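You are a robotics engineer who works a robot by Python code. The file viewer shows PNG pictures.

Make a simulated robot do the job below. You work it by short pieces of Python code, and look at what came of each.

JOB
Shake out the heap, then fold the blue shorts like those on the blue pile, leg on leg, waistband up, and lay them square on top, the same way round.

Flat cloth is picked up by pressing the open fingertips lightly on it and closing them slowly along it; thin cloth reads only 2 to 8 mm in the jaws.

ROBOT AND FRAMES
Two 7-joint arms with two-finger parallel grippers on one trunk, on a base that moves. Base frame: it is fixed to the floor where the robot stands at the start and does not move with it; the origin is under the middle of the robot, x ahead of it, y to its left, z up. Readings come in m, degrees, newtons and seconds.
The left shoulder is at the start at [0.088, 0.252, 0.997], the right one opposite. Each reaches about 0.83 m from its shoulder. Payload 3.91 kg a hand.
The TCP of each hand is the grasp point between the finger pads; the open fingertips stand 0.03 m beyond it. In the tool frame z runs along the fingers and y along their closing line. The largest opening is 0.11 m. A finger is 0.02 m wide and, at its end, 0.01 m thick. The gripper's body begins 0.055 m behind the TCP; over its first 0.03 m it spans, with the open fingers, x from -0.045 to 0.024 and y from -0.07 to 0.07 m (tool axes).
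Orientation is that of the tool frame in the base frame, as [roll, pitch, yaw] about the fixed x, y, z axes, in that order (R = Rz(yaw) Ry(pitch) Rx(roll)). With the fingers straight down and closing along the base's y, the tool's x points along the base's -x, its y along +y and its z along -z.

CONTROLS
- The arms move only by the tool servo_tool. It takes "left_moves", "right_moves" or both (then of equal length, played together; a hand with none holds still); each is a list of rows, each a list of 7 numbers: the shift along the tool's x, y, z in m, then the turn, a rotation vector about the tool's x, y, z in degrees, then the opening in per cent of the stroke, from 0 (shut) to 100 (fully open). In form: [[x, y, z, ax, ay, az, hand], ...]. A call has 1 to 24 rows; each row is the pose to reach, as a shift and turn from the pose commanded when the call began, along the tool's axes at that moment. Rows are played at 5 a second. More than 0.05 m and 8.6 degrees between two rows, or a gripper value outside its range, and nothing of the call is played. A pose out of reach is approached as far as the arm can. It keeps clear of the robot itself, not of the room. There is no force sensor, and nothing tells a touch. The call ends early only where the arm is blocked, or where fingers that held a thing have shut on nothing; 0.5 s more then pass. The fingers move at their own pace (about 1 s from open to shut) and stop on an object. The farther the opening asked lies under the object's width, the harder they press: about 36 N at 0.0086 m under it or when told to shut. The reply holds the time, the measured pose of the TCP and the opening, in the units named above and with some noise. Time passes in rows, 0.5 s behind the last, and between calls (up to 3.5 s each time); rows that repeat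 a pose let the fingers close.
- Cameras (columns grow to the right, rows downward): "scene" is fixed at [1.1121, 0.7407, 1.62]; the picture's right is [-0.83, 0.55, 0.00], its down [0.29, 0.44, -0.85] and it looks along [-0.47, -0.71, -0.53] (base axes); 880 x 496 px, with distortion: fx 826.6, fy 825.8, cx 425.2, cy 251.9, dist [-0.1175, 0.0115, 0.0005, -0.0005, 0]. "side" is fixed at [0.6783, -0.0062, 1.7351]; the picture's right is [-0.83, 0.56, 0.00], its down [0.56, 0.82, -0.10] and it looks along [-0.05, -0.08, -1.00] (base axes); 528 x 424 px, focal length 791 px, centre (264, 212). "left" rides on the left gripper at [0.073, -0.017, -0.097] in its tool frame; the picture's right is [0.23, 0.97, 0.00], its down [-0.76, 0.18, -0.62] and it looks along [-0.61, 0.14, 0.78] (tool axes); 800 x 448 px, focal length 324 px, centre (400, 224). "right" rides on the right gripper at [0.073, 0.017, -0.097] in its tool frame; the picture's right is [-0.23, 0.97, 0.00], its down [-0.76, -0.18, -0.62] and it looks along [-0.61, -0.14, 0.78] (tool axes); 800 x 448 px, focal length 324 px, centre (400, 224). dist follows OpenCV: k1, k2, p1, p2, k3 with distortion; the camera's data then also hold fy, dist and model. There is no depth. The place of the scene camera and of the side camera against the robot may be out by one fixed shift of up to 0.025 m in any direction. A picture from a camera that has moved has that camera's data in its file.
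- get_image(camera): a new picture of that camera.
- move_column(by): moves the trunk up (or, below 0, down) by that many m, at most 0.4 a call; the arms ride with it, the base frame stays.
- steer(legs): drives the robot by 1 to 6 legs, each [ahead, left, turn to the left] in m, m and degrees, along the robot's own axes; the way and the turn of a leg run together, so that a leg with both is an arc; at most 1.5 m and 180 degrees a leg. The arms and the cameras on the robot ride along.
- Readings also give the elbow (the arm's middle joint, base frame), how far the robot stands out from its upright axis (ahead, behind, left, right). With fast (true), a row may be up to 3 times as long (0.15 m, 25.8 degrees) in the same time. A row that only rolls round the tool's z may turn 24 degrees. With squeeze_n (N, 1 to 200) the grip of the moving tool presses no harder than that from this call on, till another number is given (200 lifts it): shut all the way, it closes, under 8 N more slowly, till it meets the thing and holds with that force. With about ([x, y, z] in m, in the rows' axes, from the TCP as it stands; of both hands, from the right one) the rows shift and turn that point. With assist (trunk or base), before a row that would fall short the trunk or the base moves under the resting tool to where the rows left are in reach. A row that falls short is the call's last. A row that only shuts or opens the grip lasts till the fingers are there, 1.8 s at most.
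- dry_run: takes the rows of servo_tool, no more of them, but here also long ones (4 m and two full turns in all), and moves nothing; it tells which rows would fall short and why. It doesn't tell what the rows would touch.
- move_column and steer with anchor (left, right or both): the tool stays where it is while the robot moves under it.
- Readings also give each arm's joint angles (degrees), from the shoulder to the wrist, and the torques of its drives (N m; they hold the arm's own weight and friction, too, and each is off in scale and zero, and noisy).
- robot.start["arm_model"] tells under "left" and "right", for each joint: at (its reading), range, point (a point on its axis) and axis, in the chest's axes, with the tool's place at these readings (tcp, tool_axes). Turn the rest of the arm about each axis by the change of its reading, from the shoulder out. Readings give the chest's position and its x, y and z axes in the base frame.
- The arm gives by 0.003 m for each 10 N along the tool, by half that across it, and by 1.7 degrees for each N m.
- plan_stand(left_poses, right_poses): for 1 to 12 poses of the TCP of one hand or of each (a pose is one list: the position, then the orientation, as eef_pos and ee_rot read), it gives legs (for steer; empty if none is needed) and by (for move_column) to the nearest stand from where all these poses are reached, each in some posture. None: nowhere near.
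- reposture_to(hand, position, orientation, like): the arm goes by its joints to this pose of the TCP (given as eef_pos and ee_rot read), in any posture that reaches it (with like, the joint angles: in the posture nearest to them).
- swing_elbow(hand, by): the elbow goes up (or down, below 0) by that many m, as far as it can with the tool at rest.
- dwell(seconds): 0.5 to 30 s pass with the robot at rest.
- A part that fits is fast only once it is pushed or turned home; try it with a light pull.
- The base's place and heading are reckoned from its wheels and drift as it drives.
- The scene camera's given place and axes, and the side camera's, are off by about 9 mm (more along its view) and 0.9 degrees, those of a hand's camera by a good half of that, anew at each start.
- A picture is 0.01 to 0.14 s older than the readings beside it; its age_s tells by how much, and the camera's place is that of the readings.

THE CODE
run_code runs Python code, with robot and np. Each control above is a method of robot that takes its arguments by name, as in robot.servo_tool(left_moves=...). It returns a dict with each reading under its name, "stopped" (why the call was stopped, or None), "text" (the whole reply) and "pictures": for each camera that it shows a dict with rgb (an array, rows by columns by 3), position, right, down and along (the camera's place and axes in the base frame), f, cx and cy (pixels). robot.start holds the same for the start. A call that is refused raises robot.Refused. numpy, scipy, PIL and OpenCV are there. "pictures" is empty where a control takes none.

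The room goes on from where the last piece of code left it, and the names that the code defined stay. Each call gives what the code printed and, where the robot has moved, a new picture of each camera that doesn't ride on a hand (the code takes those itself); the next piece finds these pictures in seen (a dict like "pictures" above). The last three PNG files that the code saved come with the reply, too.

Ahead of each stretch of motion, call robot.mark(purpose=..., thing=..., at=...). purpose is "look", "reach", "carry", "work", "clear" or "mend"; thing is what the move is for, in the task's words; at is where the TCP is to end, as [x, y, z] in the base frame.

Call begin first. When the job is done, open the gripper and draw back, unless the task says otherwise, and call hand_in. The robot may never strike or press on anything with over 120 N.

Request:
begin()

```text
The code runs in /workdir/runs/start0.
time_s: 0.0
left_eef_pos: [0.528, 0.2181, 1.095]
left_ee_rot: [-179.8, -0.5, 179.8]
left_grip_width: 0.11
left_joint angles: [163.0, 34.7, -96.4, 80.4, -61.2, 109.5, -131.1]
left_joint torques: [14.07, -2.51, 5.89, -3.93, 0.08, -0.03, 0.05]
left_elbow: [0.3221, 0.4171, 1.1699]
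right_eef_pos: [0.4007, -0.1705, 1.15]
right_ee_rot: [-179.9, -0.2, 179.4]
right_grip_width: 0.11
right_joint angles: [167.8, 35.6, -82.2, 96.5, -48.8, 115.1, -106.5]
right_joint torques: [11.97, -1.93, 5.71, -3.39, 0.11, 0.02, -0.03]
right_elbow: [0.2998, -0.4219, 1.1918]
trunk travel left (down, up): [-0.256, 0.258]
robot x, y, heading: [-0.0011, -0.0014, 0.3]
stands out: [0.58, 0.32, 0.49, 0.49]
chest position: [0.072, 0.0001, 1.0086]
chest axes: [[0.8101, 0.0, -0.5863], [0.0, 1.0, 0.0], [0.5863, 0.0, 0.8101]]
at 0 s; pictures: scene, side
```

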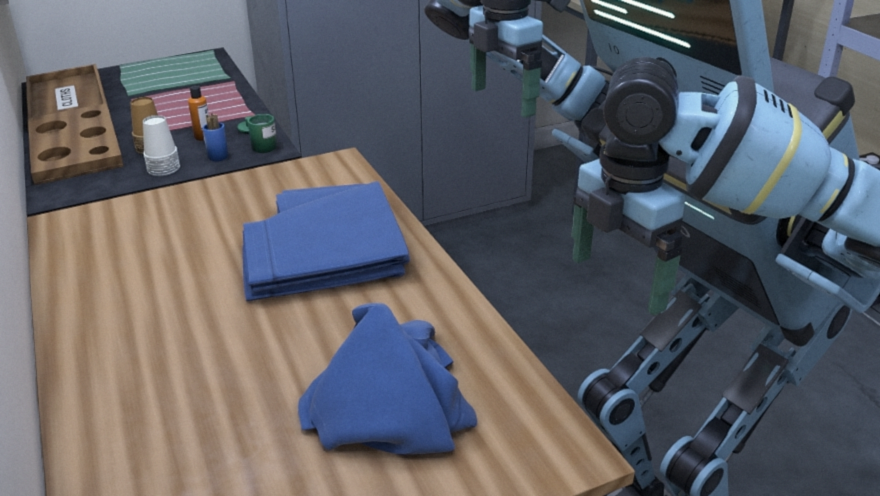

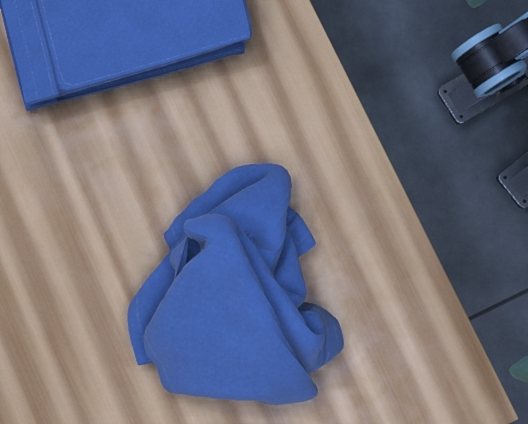

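```python
import numpy as np, cv2, json
from PIL import Image
print(robot.start.keys())
print(robot.start['arm_model'])
for k,v in robot.start['pictures'].items():
    print(k,{a:(b if a!='rgb' else b.shape) for a,b in v.items()})
def save(p,name,scale=1,crop=None):
    im=p['rgb'] if isinstance(p,dict) else p
    if crop: im=im[crop[1]:crop[3],crop[0]:crop[2]]
    im=cv2.resize(im,None,fx=scale,fy=scale,interpolation=cv2.INTER_CUBIC)
    Image.fromarray(im).save(name)
L=robot.get_image(camera='left');R=robot.get_image(camera='right')
print(L.keys())
L0=L['pictures']['left'];R0=R['pictures']['right']
print({a:(b if a!='rgb' else b.shape) for a,b in L0.items()})
save(L0,'l.png',1.5);save(R0,'r.png',1.5)
save(robot.start['pictures']['scene'],'s.png',3,(200,150,520,480))
```

```text
dict_keys(['stopped', 'text', 'time_s', 'left_eef_pos', 'left_ee_rot', 'left_grip_width', 'left_joint angles', 'left_joint torques', 'left_elbow', 'right_eef_pos', 'right_ee_rot', 'right_grip_width', 'right_joint angles', 'right_joint torques', 'right_elbow', 'trunk travel left (down, up)', 'robot x, y, heading', 'stands out', 'chest position', 'chest axes', 'pictures', 'arm_model'])
{'left': {'at': [163.0, 34.67, -96.38, 80.45, -61.19, 109.5, -131.08], 'range': [[-66.0, 170.0], [-23.0, 147.0], [-147.0, 147.0], [2.0, 144.0], [-164.0, 164.0], [-115.0, 115.0], [-172.0, 172.0]], 'point': [[0.02, 0.182, 0.0], [0.02, 0.252, 0.0], [0.044, 0.3088, 0.0785], [0.1082, 0.4168, 0.277], [0.1442, 0.3677, 0.3598], [0.2085, 0.219, 0.4918], [0.2404, 0.2189, 0.4469]], 'axis': [[0.0, -1.0, 0.0], [-0.9563, 0.0, 0.2924], [-0.2405, -0.5688, -0.7865], [0.9319, 0.0914, -0.351], [-0.3077, 0.7117, -0.6315], [0.6174, 0.6544, 0.4366], [-0.5798, 0.0033, 0.8148]], 'slides': [False, False, False, False, False, False, False],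 'tcp': [0.3186, 0.2184, 0.3369], 'tool_axes': [[-0.8148, 0.0037, -0.5798], [0.0049, 1.0, -0.0006], [0.5798, -0.0033, -0.8148]]}, 'right': {'at': [167.81, 35.62, -82.16, 96.48, -48.83, 115.11, -106.54], 'range': [[-66.0, 170.0], [-23.0, 147.0], [-147.0, 147.0], [2.0, 144.0], [-164.0, 164.0], [-115.0, 115.0], [-172.0, 172.0]], 'point': [[0.02, -0.182, 0.0], [0.02, -0.252, 0.0], [0.0371, -0.3101, 0.0793], [0.0768, -0.4217, 0.2822], [0.0788, -0.3512, 0.357], [0.0724, -0.1703, 0.4613], [0.1045, -0.1703, 0.4166]], 'axis': [[0.0, -1.0, 0.0], [0.9775, 0.0, -0.2111], [0.1716, -0.5824, 0.7946], [-0.9851, -0.1109, 0.1315], [-0.0308, 0.8659, 0.4992], [-0.7758, 0.2942, -0.5581], [0.5837, -0.0011, -0.812]], 'slides': [False, False, False, False, False, False, False], 'tcp': [0.1833, -0.1705, 0.307], 'tool_axes': [[-0.8119, 0.0099, -0.5837], [0.0087, 0.9999, 0.0049], [0.5837, -0.0011, -0.812]]}}
scene {'position': array([1.1121, 0.7407, 1.62  ]), 'right': array([-0.8339,  0.5519,  0.    ]), 'down': array([ 0.293 ,  0.4427, -0.8474]), 'along': array([-0.4677, -0.7067, -0.5309]), 'f': 826.6, 'cx': 425.2, 'cy': 251.9, 'fy': 825.8, 'dist': array([-0.1175,  0.0115,  0.0005, -0.0005,  0.    ]), 'model': 'radial', 'age_s': 0.091, 'rgb': (496, 880, 3)}
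right {'position': array([ 0.3282, -0.1517,  1.247 ]), 'right': array([ 0.2386,  0.9711, -0.0019]), 'down': array([ 0.7624, -0.186 ,  0.6199]), 'along': array([ 0.6016, -0.1493, -0.7847]), 'f': 324.1, 'cx': 400.0, 'cy': 224.0, 'age_s': 0.072, 'rgb': (448, 800, 3)}
left {'position': array([0.4561, 0.2018, 1.1927]), 'right': array([-2.221e-01,  9.750e-01, -8.000e-04]), 'down': array([0.7683, 0.1756, 0.6155]), 'along': array([ 0.6002,  0.1361, -0.7882]), 'f': 324.1, 'cx': 400.0, 'cy': 224.0, 'age_s': 0.066, 'rgb': (448, 800, 3)}
side {'position': array([ 0.6783, -0.0062,  1.7351]), 'right': array([-0.8278,  0.5611,  0.    ]), 'down': array([ 0.5585,  0.824 , -0.0954]), 'along': array([-0.0535, -0.0789, -0.9954]), 'f': 791.2, 'cx': 264.0, 'cy': 212.0, 'age_s': 0.086, 'rgb': (424, 528, 3)}
dict_keys(['stopped', 'text', 'taken', 'pictures'])
{'position': array([0.4561, 0.2018, 1.1927]), 'right': array([-2.221e-01,  9.750e-01, -8.000e-04]), 'down': array([0.7683, 0.1756, 0.6155]), 'along': array([ 0.6002,  0.1361, -0.7882]), 'f': 324.1, 'cx': 400.0, 'cy': 224.0, 'age_s': 0.066, 'rgb': (448, 800, 3)}
at 0 s; pictures: l.png, r.png, s.png
```

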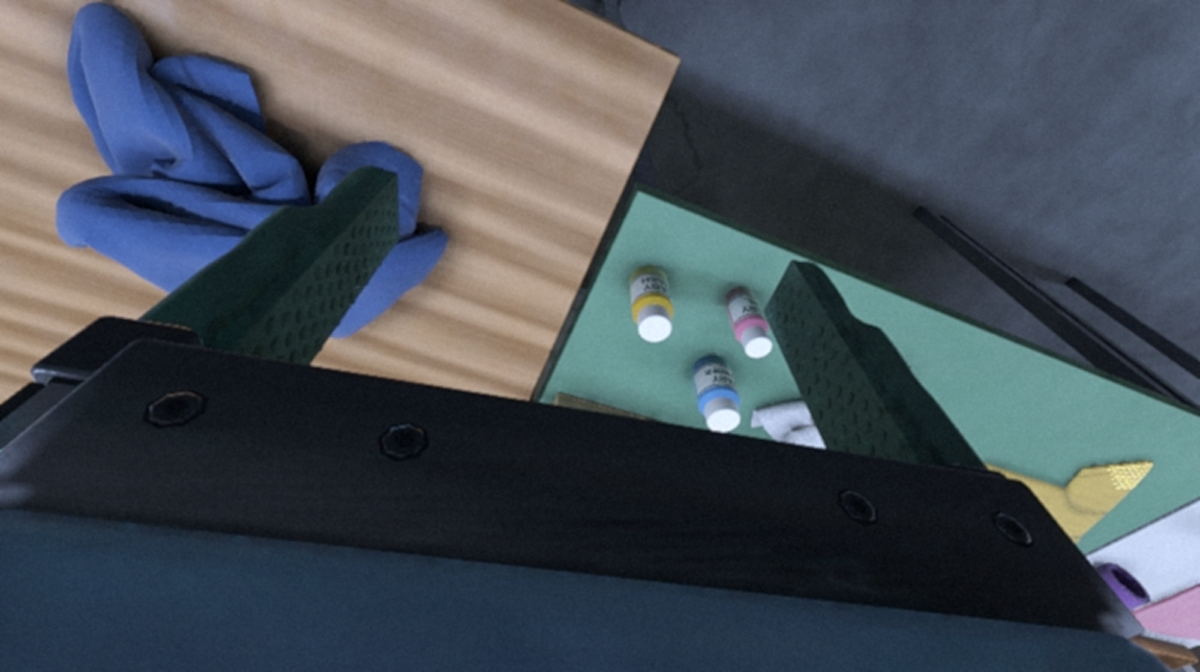

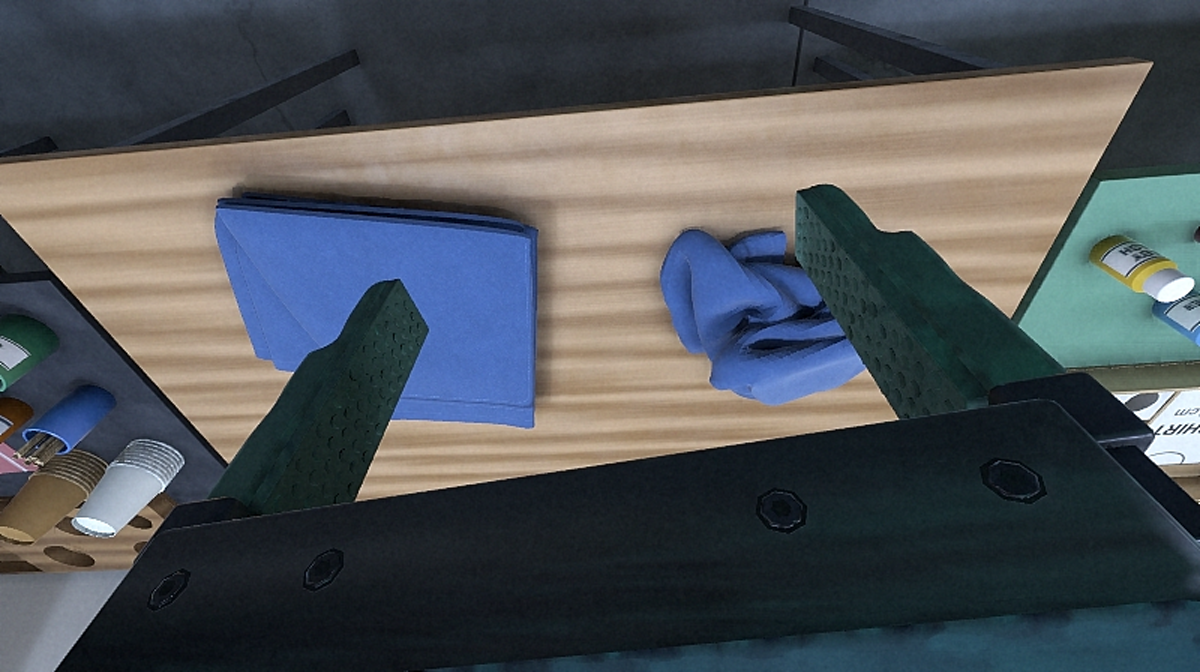

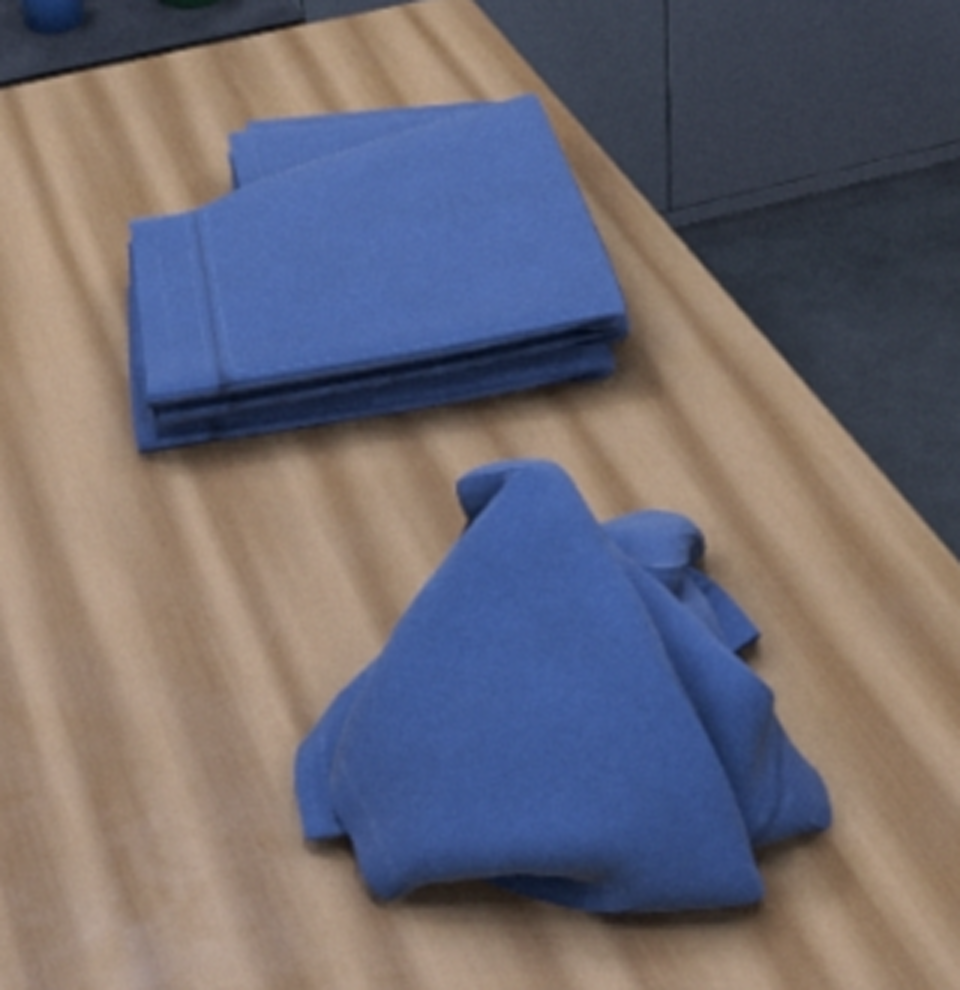

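```python
from scipy.spatial.transform import Rotation as Rot
def ray(p,u,v):
    if 'dist' in p:
        K=np.array([[p['f'],0,p['cx']],[0,p['fy'],p['cy']],[0,0,1]])
        x,y=cv2.undistortPoints(np.array([[[u,v]]],float),K,np.array(p['dist']))[0,0]
    else: x,y=(u-p['cx'])/p['f'],(v-p['cy'])/p['f']
    d=p['along']+x*p['right']+y*p['down']
    return np.array(p['position']),d/np.linalg.norm(d)
def onz(p,u,v,z):
    o,d=ray(p,u,v);return o+d*(z-o[2])/d[2]
def tri(*obs):
    A=np.zeros((3,3));b=np.zeros(3);rs=[ray(*o) for o in obs]
    for o,d in rs:
        M=np.eye(3)-np.outer(d,d);A+=M;b+=M@o
    X=np.linalg.solve(A,b)
    return X.round(4),[round(float(np.linalg.norm(np.cross(X-o,d))),4) for o,d in rs]
def proj(p,X):
    X=np.asarray(X,float)-p['position']
    z=X@p['along'];x=X@p['right']/z;y=X@p['down']/z
    if 'dist' in p:
        k1,k2,p1,p2,k3=p['dist'];r=x*x+y*y;g=1+k1*r+k2*r*r
        x,y=x*g+2*p1*x*y+p2*(r+2*x*x),y*g+p1*(r+2*y*y)+2*p2*x*y
    return np.stack([p['cx']+p['f']*x,p['cy']+p.get('fy',p['f'])*y],-1)
def top(p,z,xr=(0.3,1.1),yr=(-0.75,0.45),s=1000,grid=True):
    # picture up = +x, left = +y
    xs=np.arange(xr[1],xr[0],-1/s);ys=np.arange(yr[1],yr[0],-1/s)
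    Y,X=np.meshgrid(ys,xs);P=np.stack([X,Y,np.full_like(X,z)],-1)
    uv=proj(p,P).astype(np.float32)
    im=cv2.remap(p['rgb'],uv[...,0],uv[...,1],cv2.INTER_CUBIC)
    if grid:
        for x in np.arange(np.ceil(xr[0]*10)/10,xr[1],0.1):
            r=int((xr[1]-x)*s);cv2.putText(im,'%.1f'%x,(2,r-2),0,0.45,(255,255,0),1)
            for y in np.arange(np.ceil(yr[0]*10)/10,yr[1],0.1):
                c=int((yr[1]-y)*s);cv2.drawMarker(im,(c,r),(255,255,0),0,7,1)
        for y in np.arange(np.ceil(yr[0]*10)/10,yr[1],0.1):
            c=int((yr[1]-y)*s);cv2.putText(im,'%.1f'%y,(c-12,12),0,0.45,(255,255,0),1)
    return im
S0=robot.start['pictures']['scene'];D0=robot.start['pictures']['side']
print(tri((S0,634,473),(D0,519,420),(L0,679/1.5,59/1.5),(R0,1152/1.5,63/1.5)))
print(tri((L0,679/1.5,59/1.5),(R0,1152/1.5,63/1.5)))
print(tri((S0,634,473),(D0,519,420)))
print('pile corners')
print(tri((S0,200+141/3,150+451/3),(D0,27,110),(R0,533/1.5,428/1.5)))
print(tri((S0,200+626/3,150+316/3),(D0,250,38),(R0,533/1.5,237/1.5)))
print(tri((S0,200+537/3,150+97/3),(R0,217/1.5,207/1.5)))
print('heap');print(tri((S0,200+759/3,150+638/3),(D0,315,244),(L0,247/1.5,71/1.5),(R0,785/1.5,232/1.5)))
```

```text
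(array([0.5012, 0.2714, 0.8139]), [0.0216, 0.0228, 0.0057, 0.0142])
(array([0.5022, 0.2686, 0.7968]), [0.0024, 0.0024])
(array([0.5139, 0.2819, 0.8437]), [0.0154, 0.0154])
pile corners
(array([ 0.7675, -0.3335,  0.8429]), [0.0165, 0.023, 0.0132])
(array([ 0.5088, -0.2472,  0.8766]), [0.0178, 0.0267, 0.0125])
(array([ 0.4087, -0.4778,  0.8942]), [0.0033, 0.0033])
heap
(array([ 0.5755, -0.0212,  0.8278]), [0.0198, 0.0269, 0.0088, 0.0118])
at 0 s; pictures: none, as the robot has not moved
```

```python
kw=dict(xr=(0.1,1.3),yr=(-0.9,0.6),s=700)
Image.fromarray(top(S0,0.80,**kw)).save('a.png')
Image.fromarray(top(R0,0.80,**kw)).save('b.png')
Image.fromarray(top(D0,0.80,**kw)).save('c.png')
```

```text
at 0 s; pictures: a.png, b.png, c.png
```

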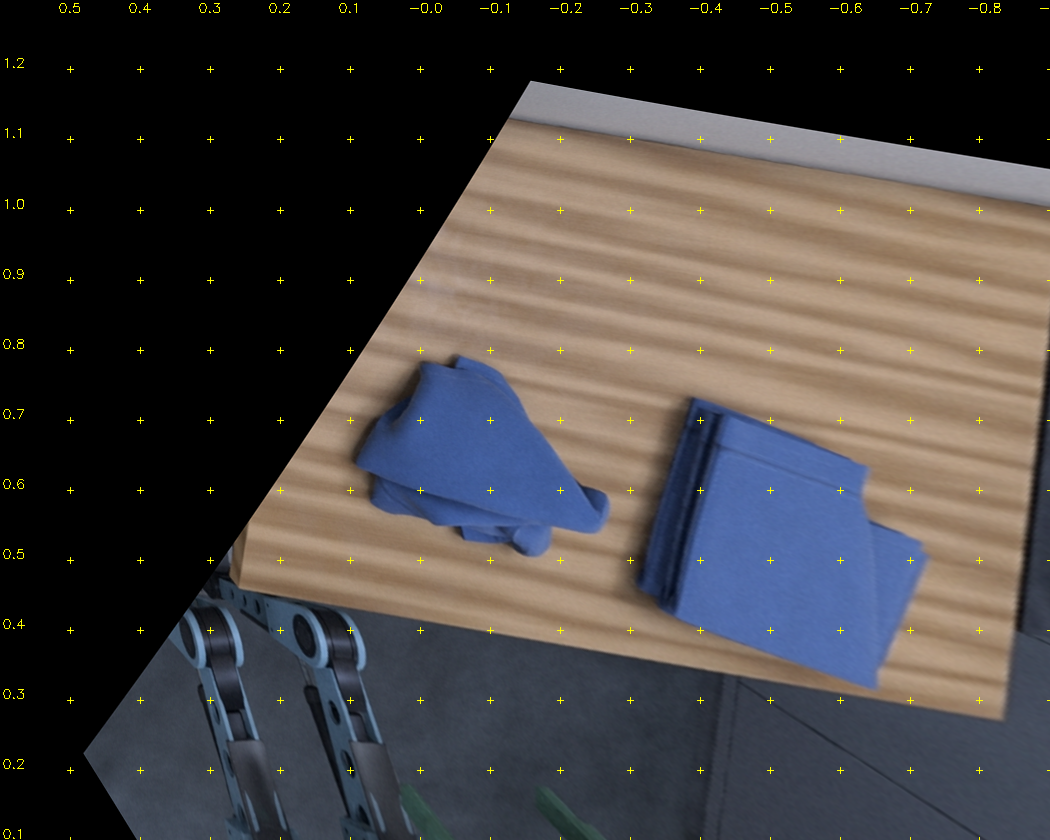

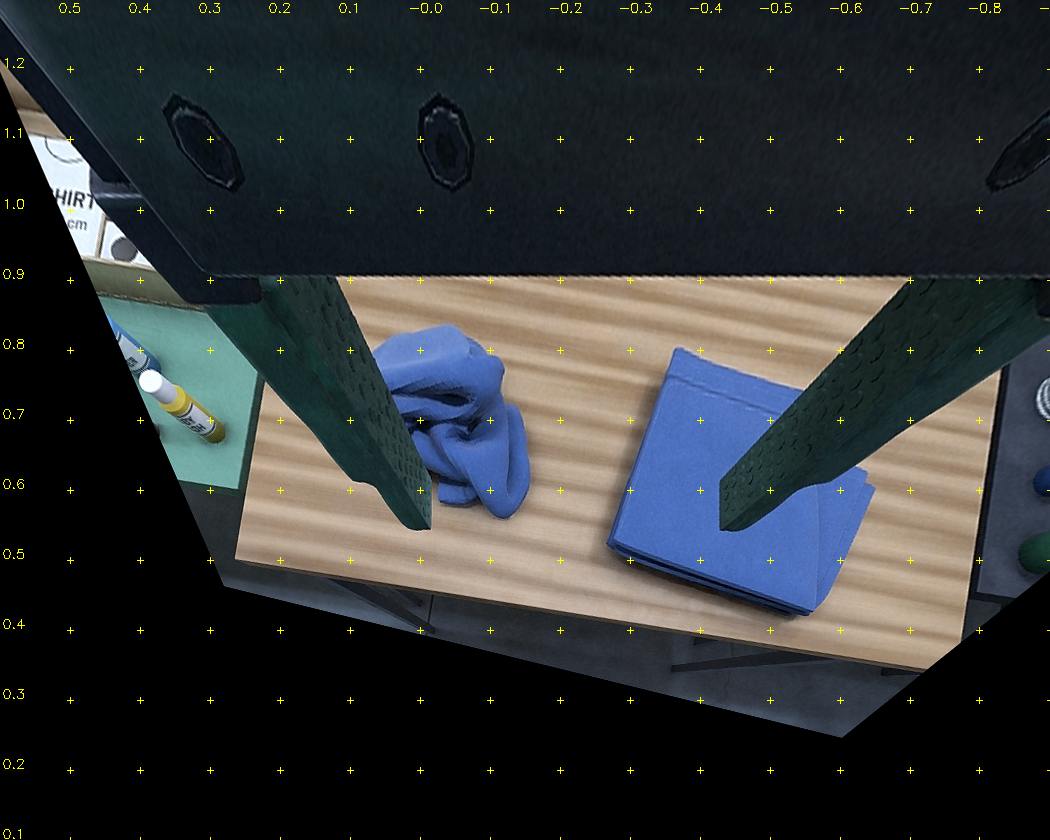

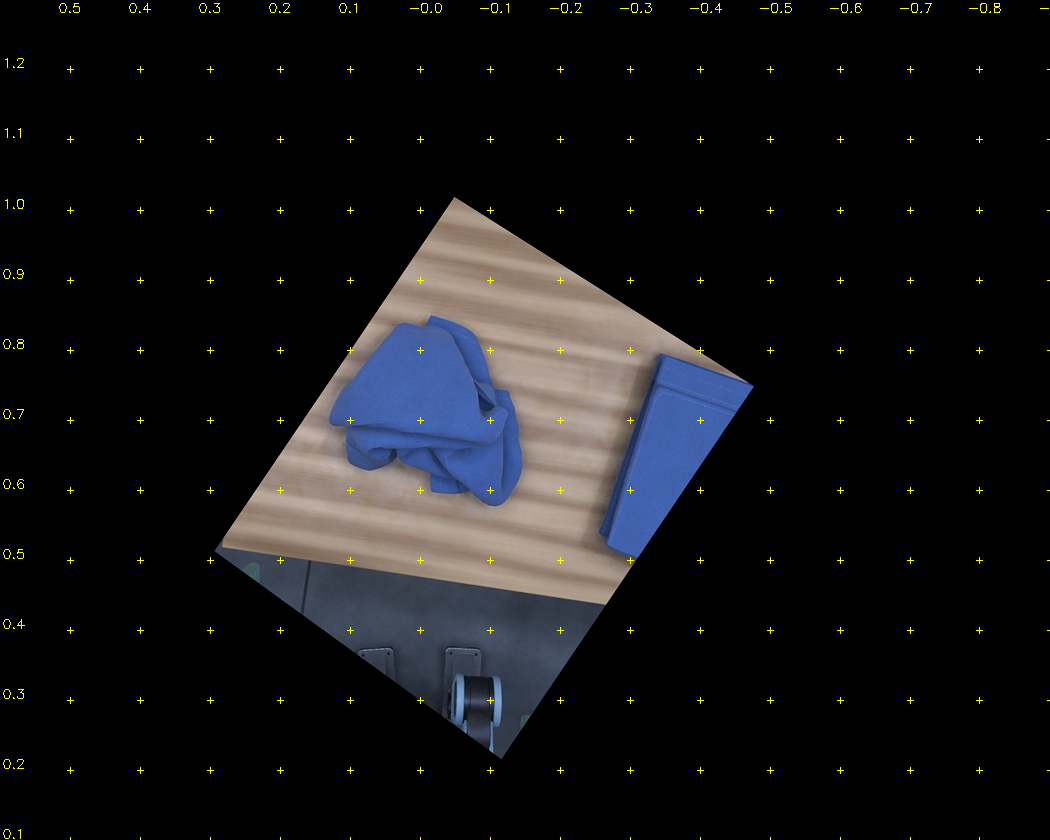

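```python
def avg(cam,n=6):
    ps=[robot.get_image(camera=cam)['pictures'][cam] for _ in range(n)]
    p=dict(ps[-1]);p['rgb']=np.mean([q['rgb'].astype(float) for q in ps],0).round().astype(np.uint8);return p
def enh(im,clip=3):
    lab=cv2.cvtColor(im,cv2.COLOR_RGB2LAB);lab[...,0]=cv2.createCLAHE(clip,(4,4)).apply(lab[...,0]);return cv2.cvtColor(lab,cv2.COLOR_LAB2RGB)
def zoom(p,name,crop,scale,clip=3):
    im=p['rgb'][crop[1]:crop[3],crop[0]:crop[2]]
    im=cv2.resize(im,None,fx=scale,fy=scale,interpolation=cv2.INTER_CUBIC)
    if clip: im=enh(im,clip)
    if name: Image.fromarray(im).save(name)
    return im
S0=avg('scene');D0=avg('side');L0=avg('left');R0=avg('right')
zoom(D0,'a.png',(0,0,400,424),3)
zoom(S0,'b.png',(225,165,425,315),6)
zoom(R0,'c.png',(130,110,380,300),5)
```

```text
at 0 s; pictures: a.png, b.png, c.png
```

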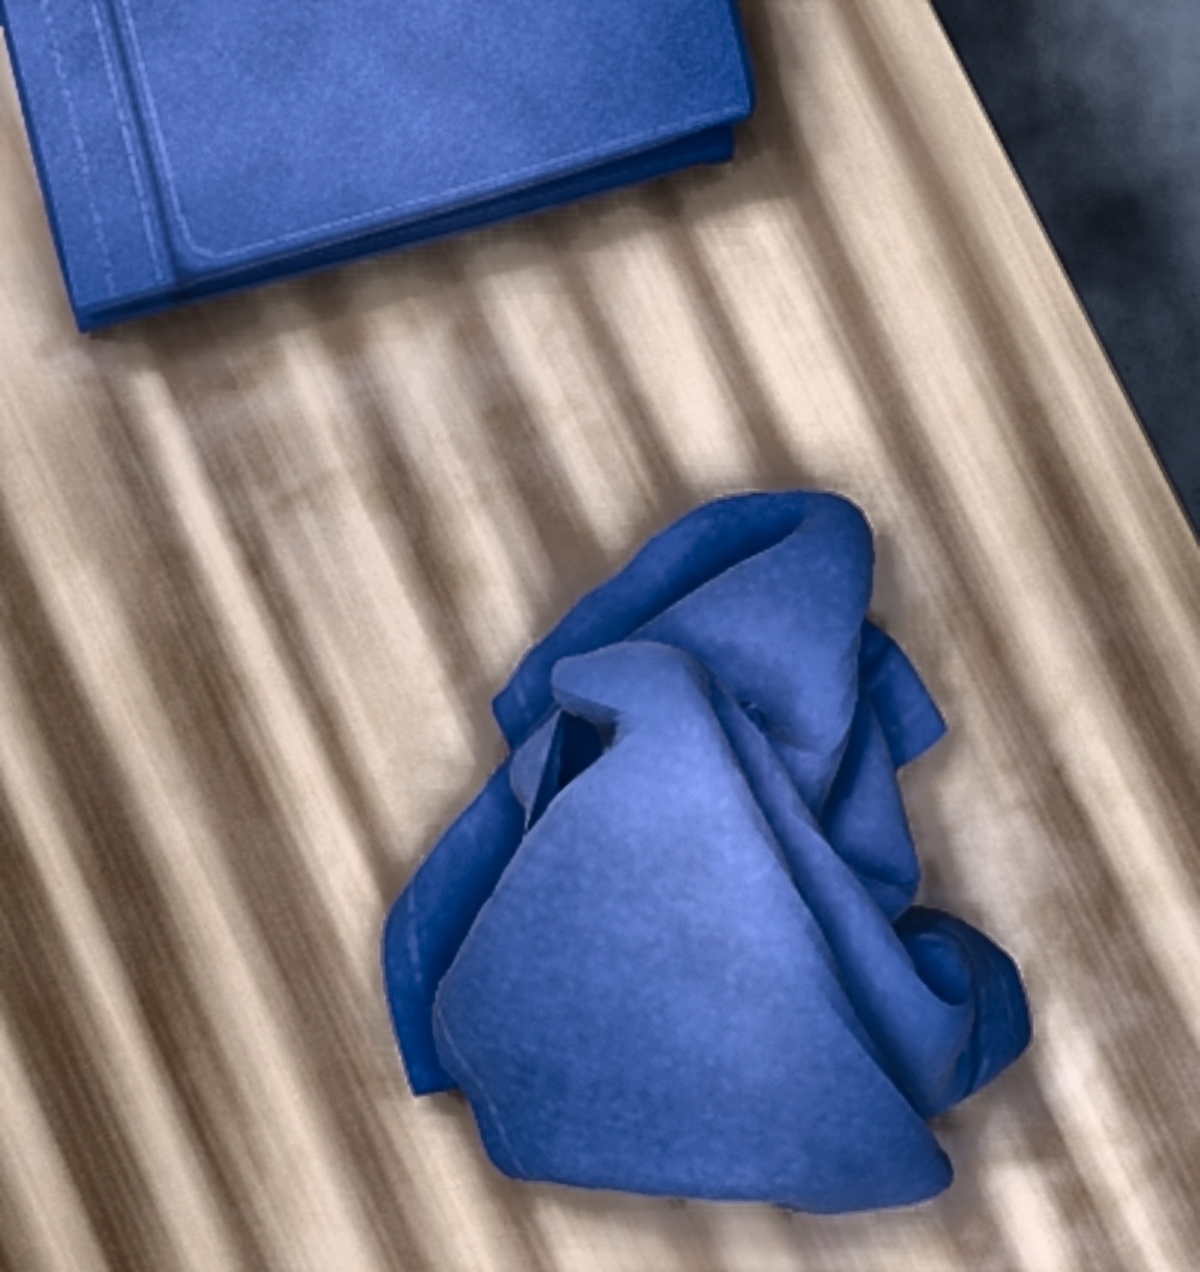

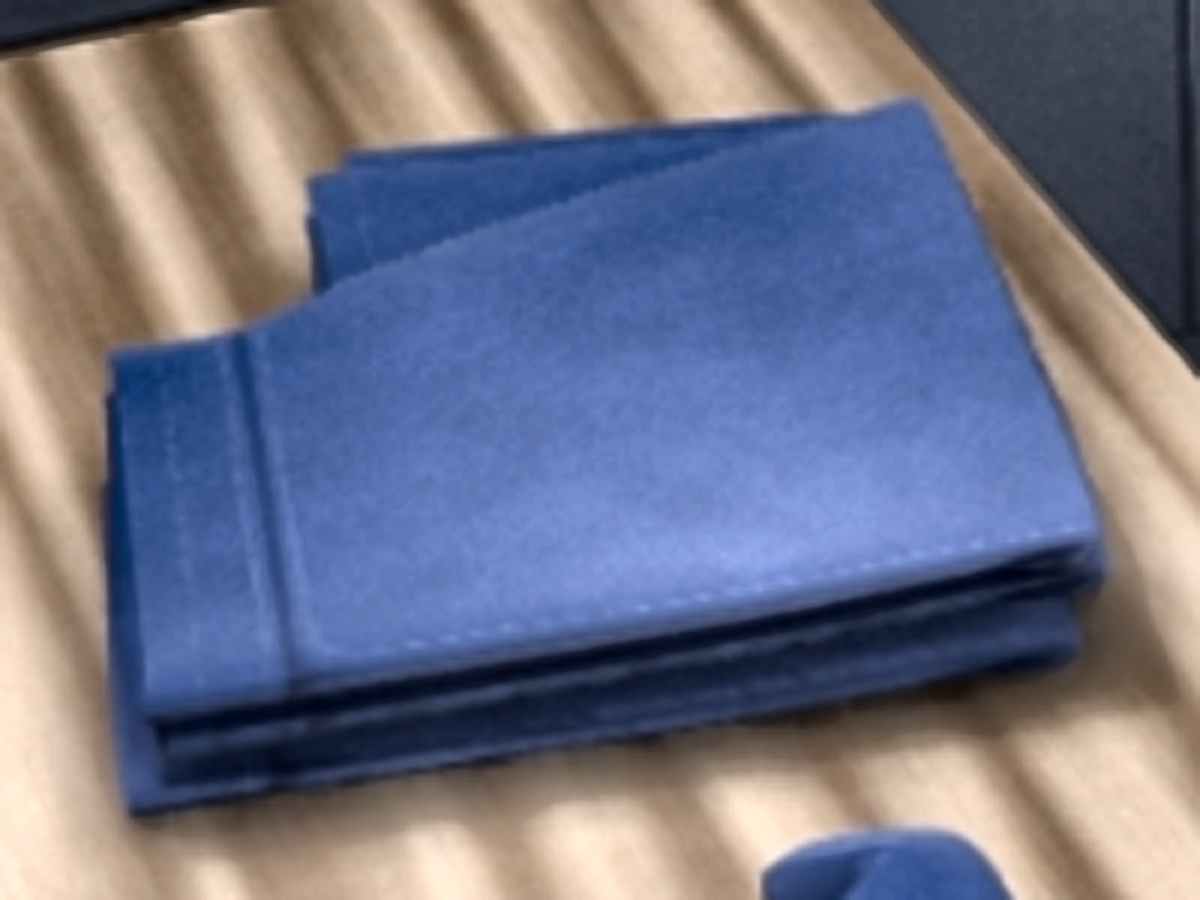

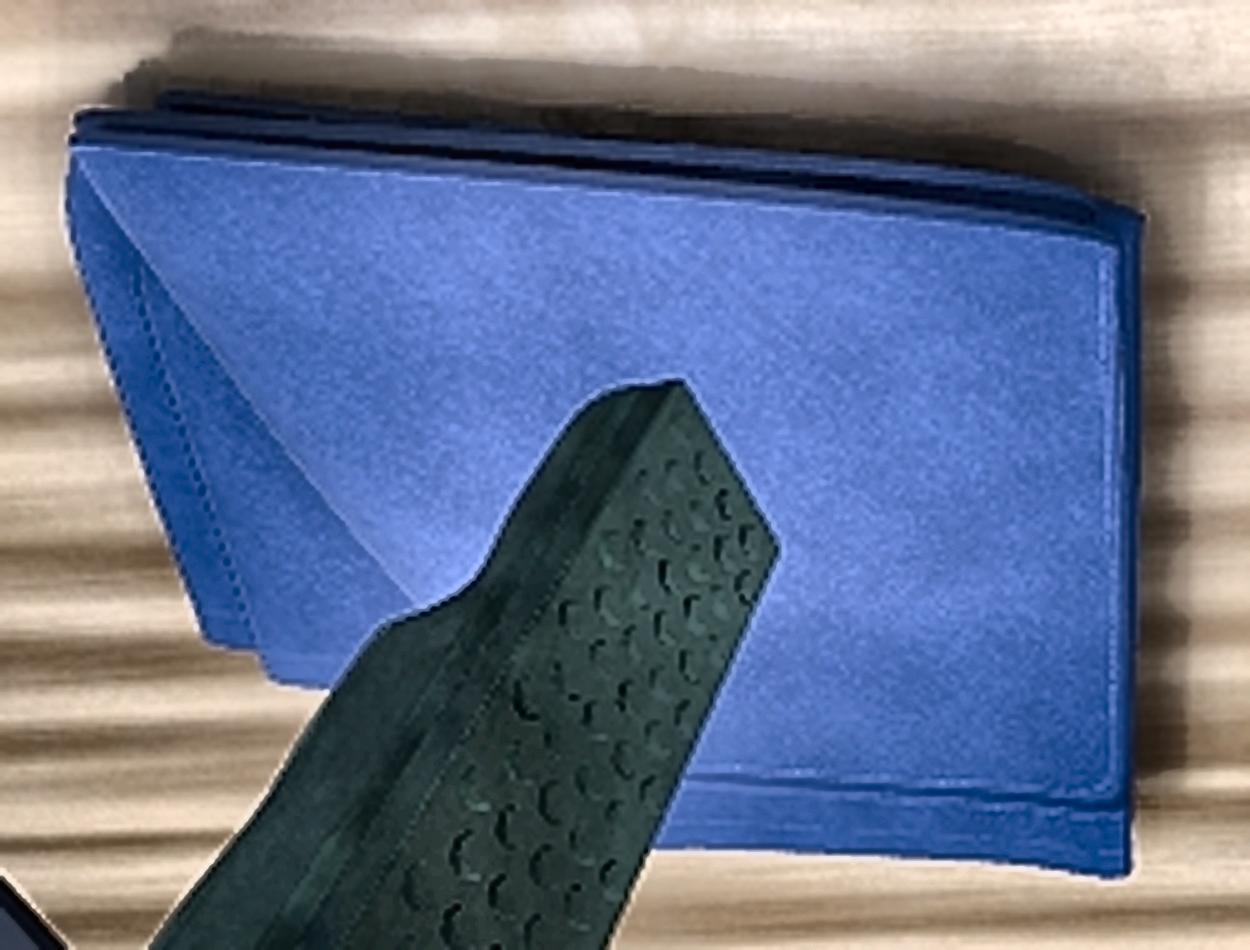

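```python
zoom(L0,'a.png',(20,0,320,240),4)
zoom(R0,'b.png',(425,135,600,285),7)
zoom(S0,'c.png',(285,290,490,470),6)
```

```text
at 0 s; pictures: a.png, b.png, c.png
```

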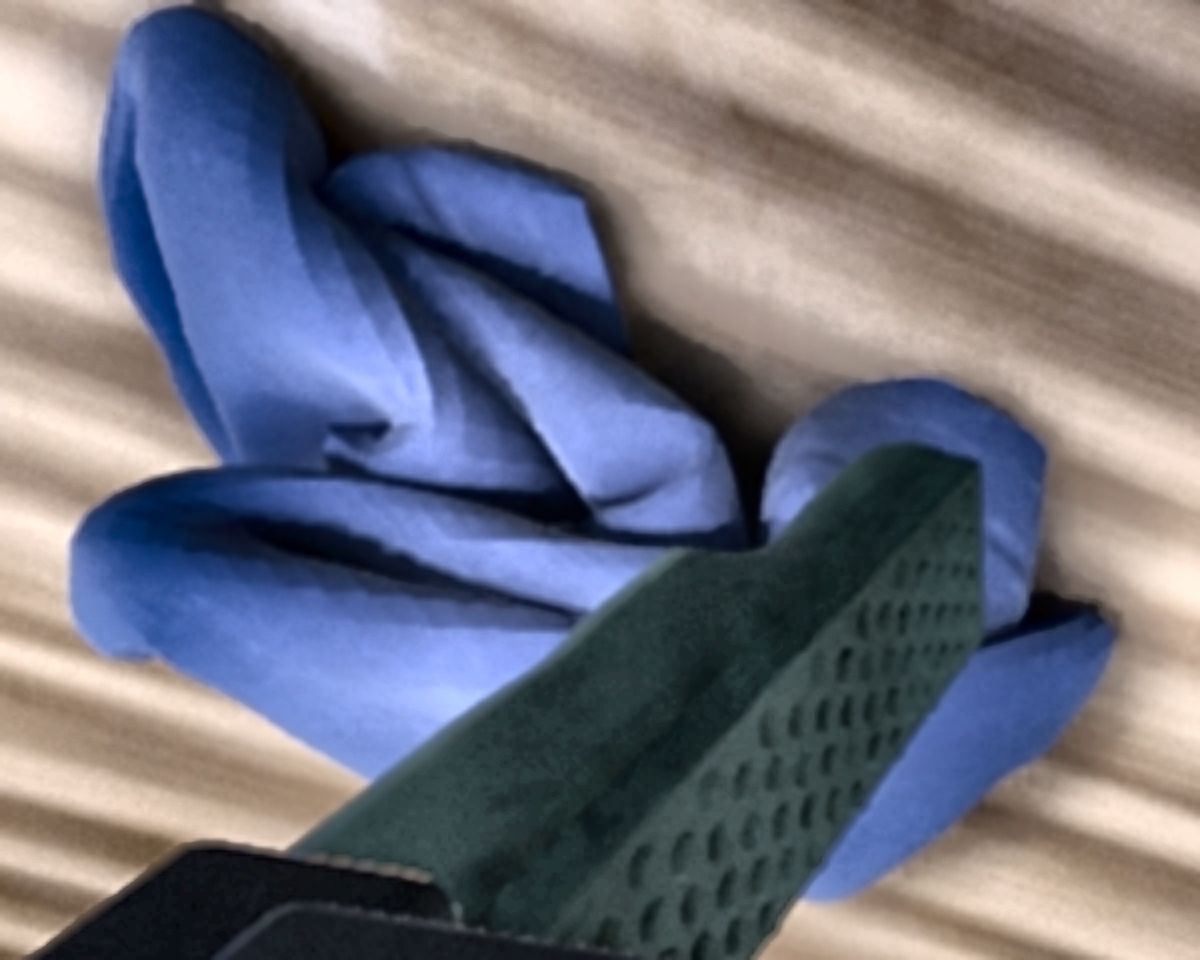

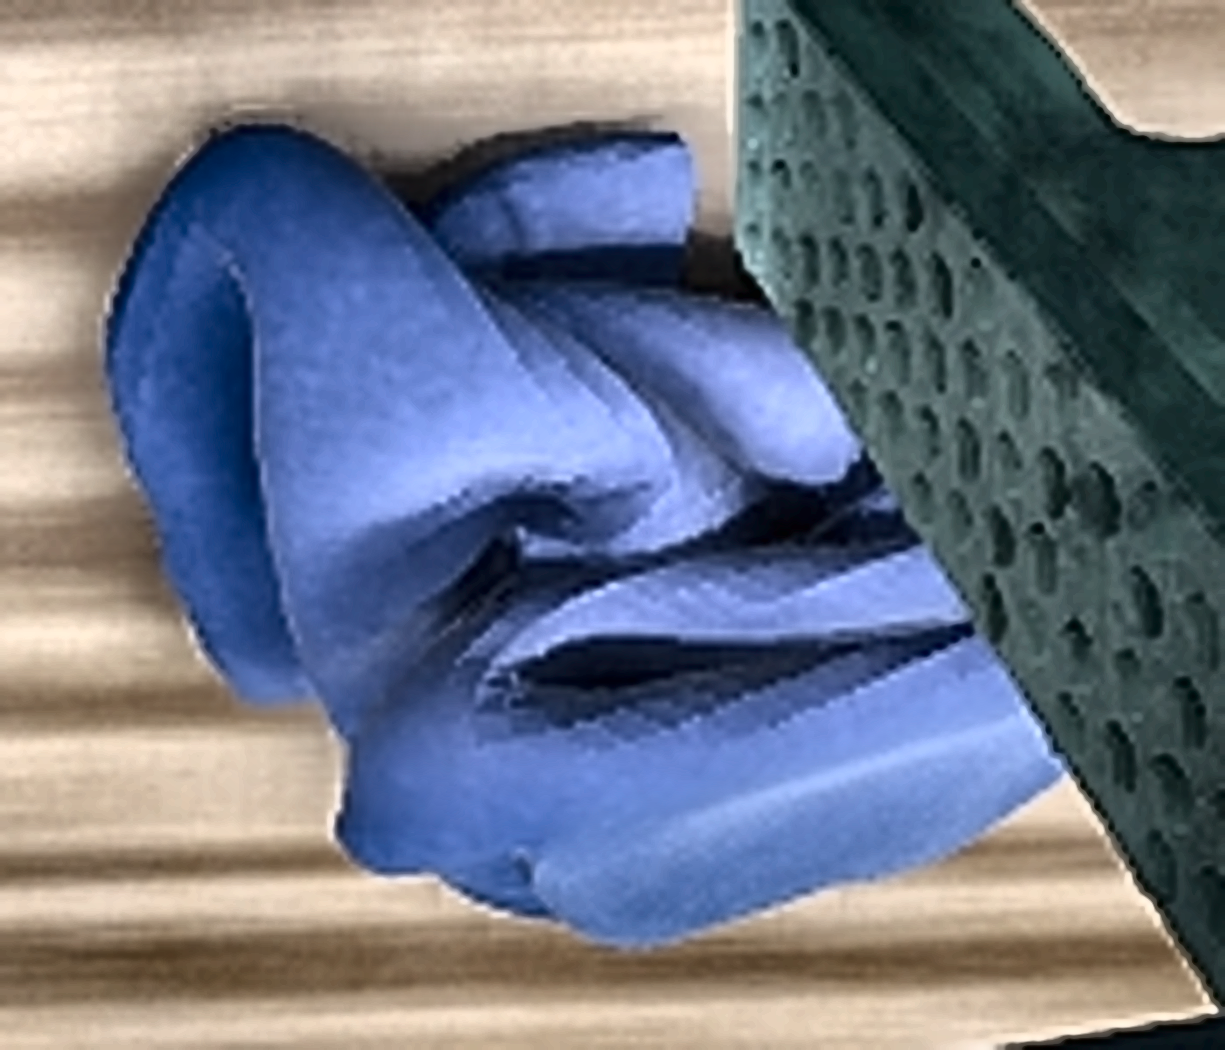

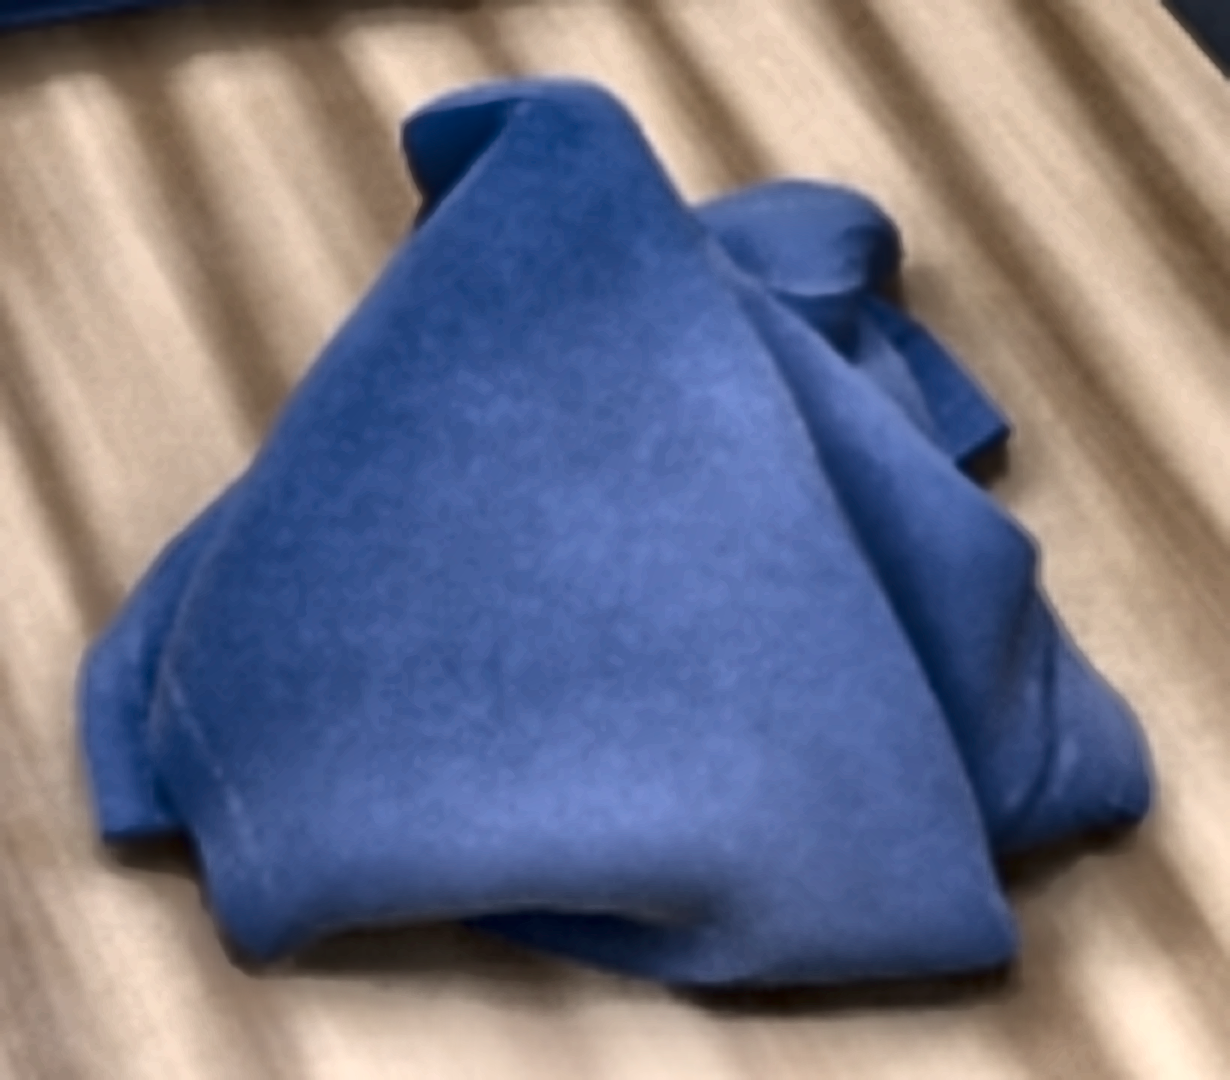

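```python
zoom(S0,'a.png',(450,20,720,330),4,clip=2)
zoom(L0,'b.png',(160,0,660,280),2.5,clip=3)
zoom(R0,'c.png',(200,20,800,280),2,clip=3)
```

```text
at 0 s; pictures: a.png, b.png, c.png
```

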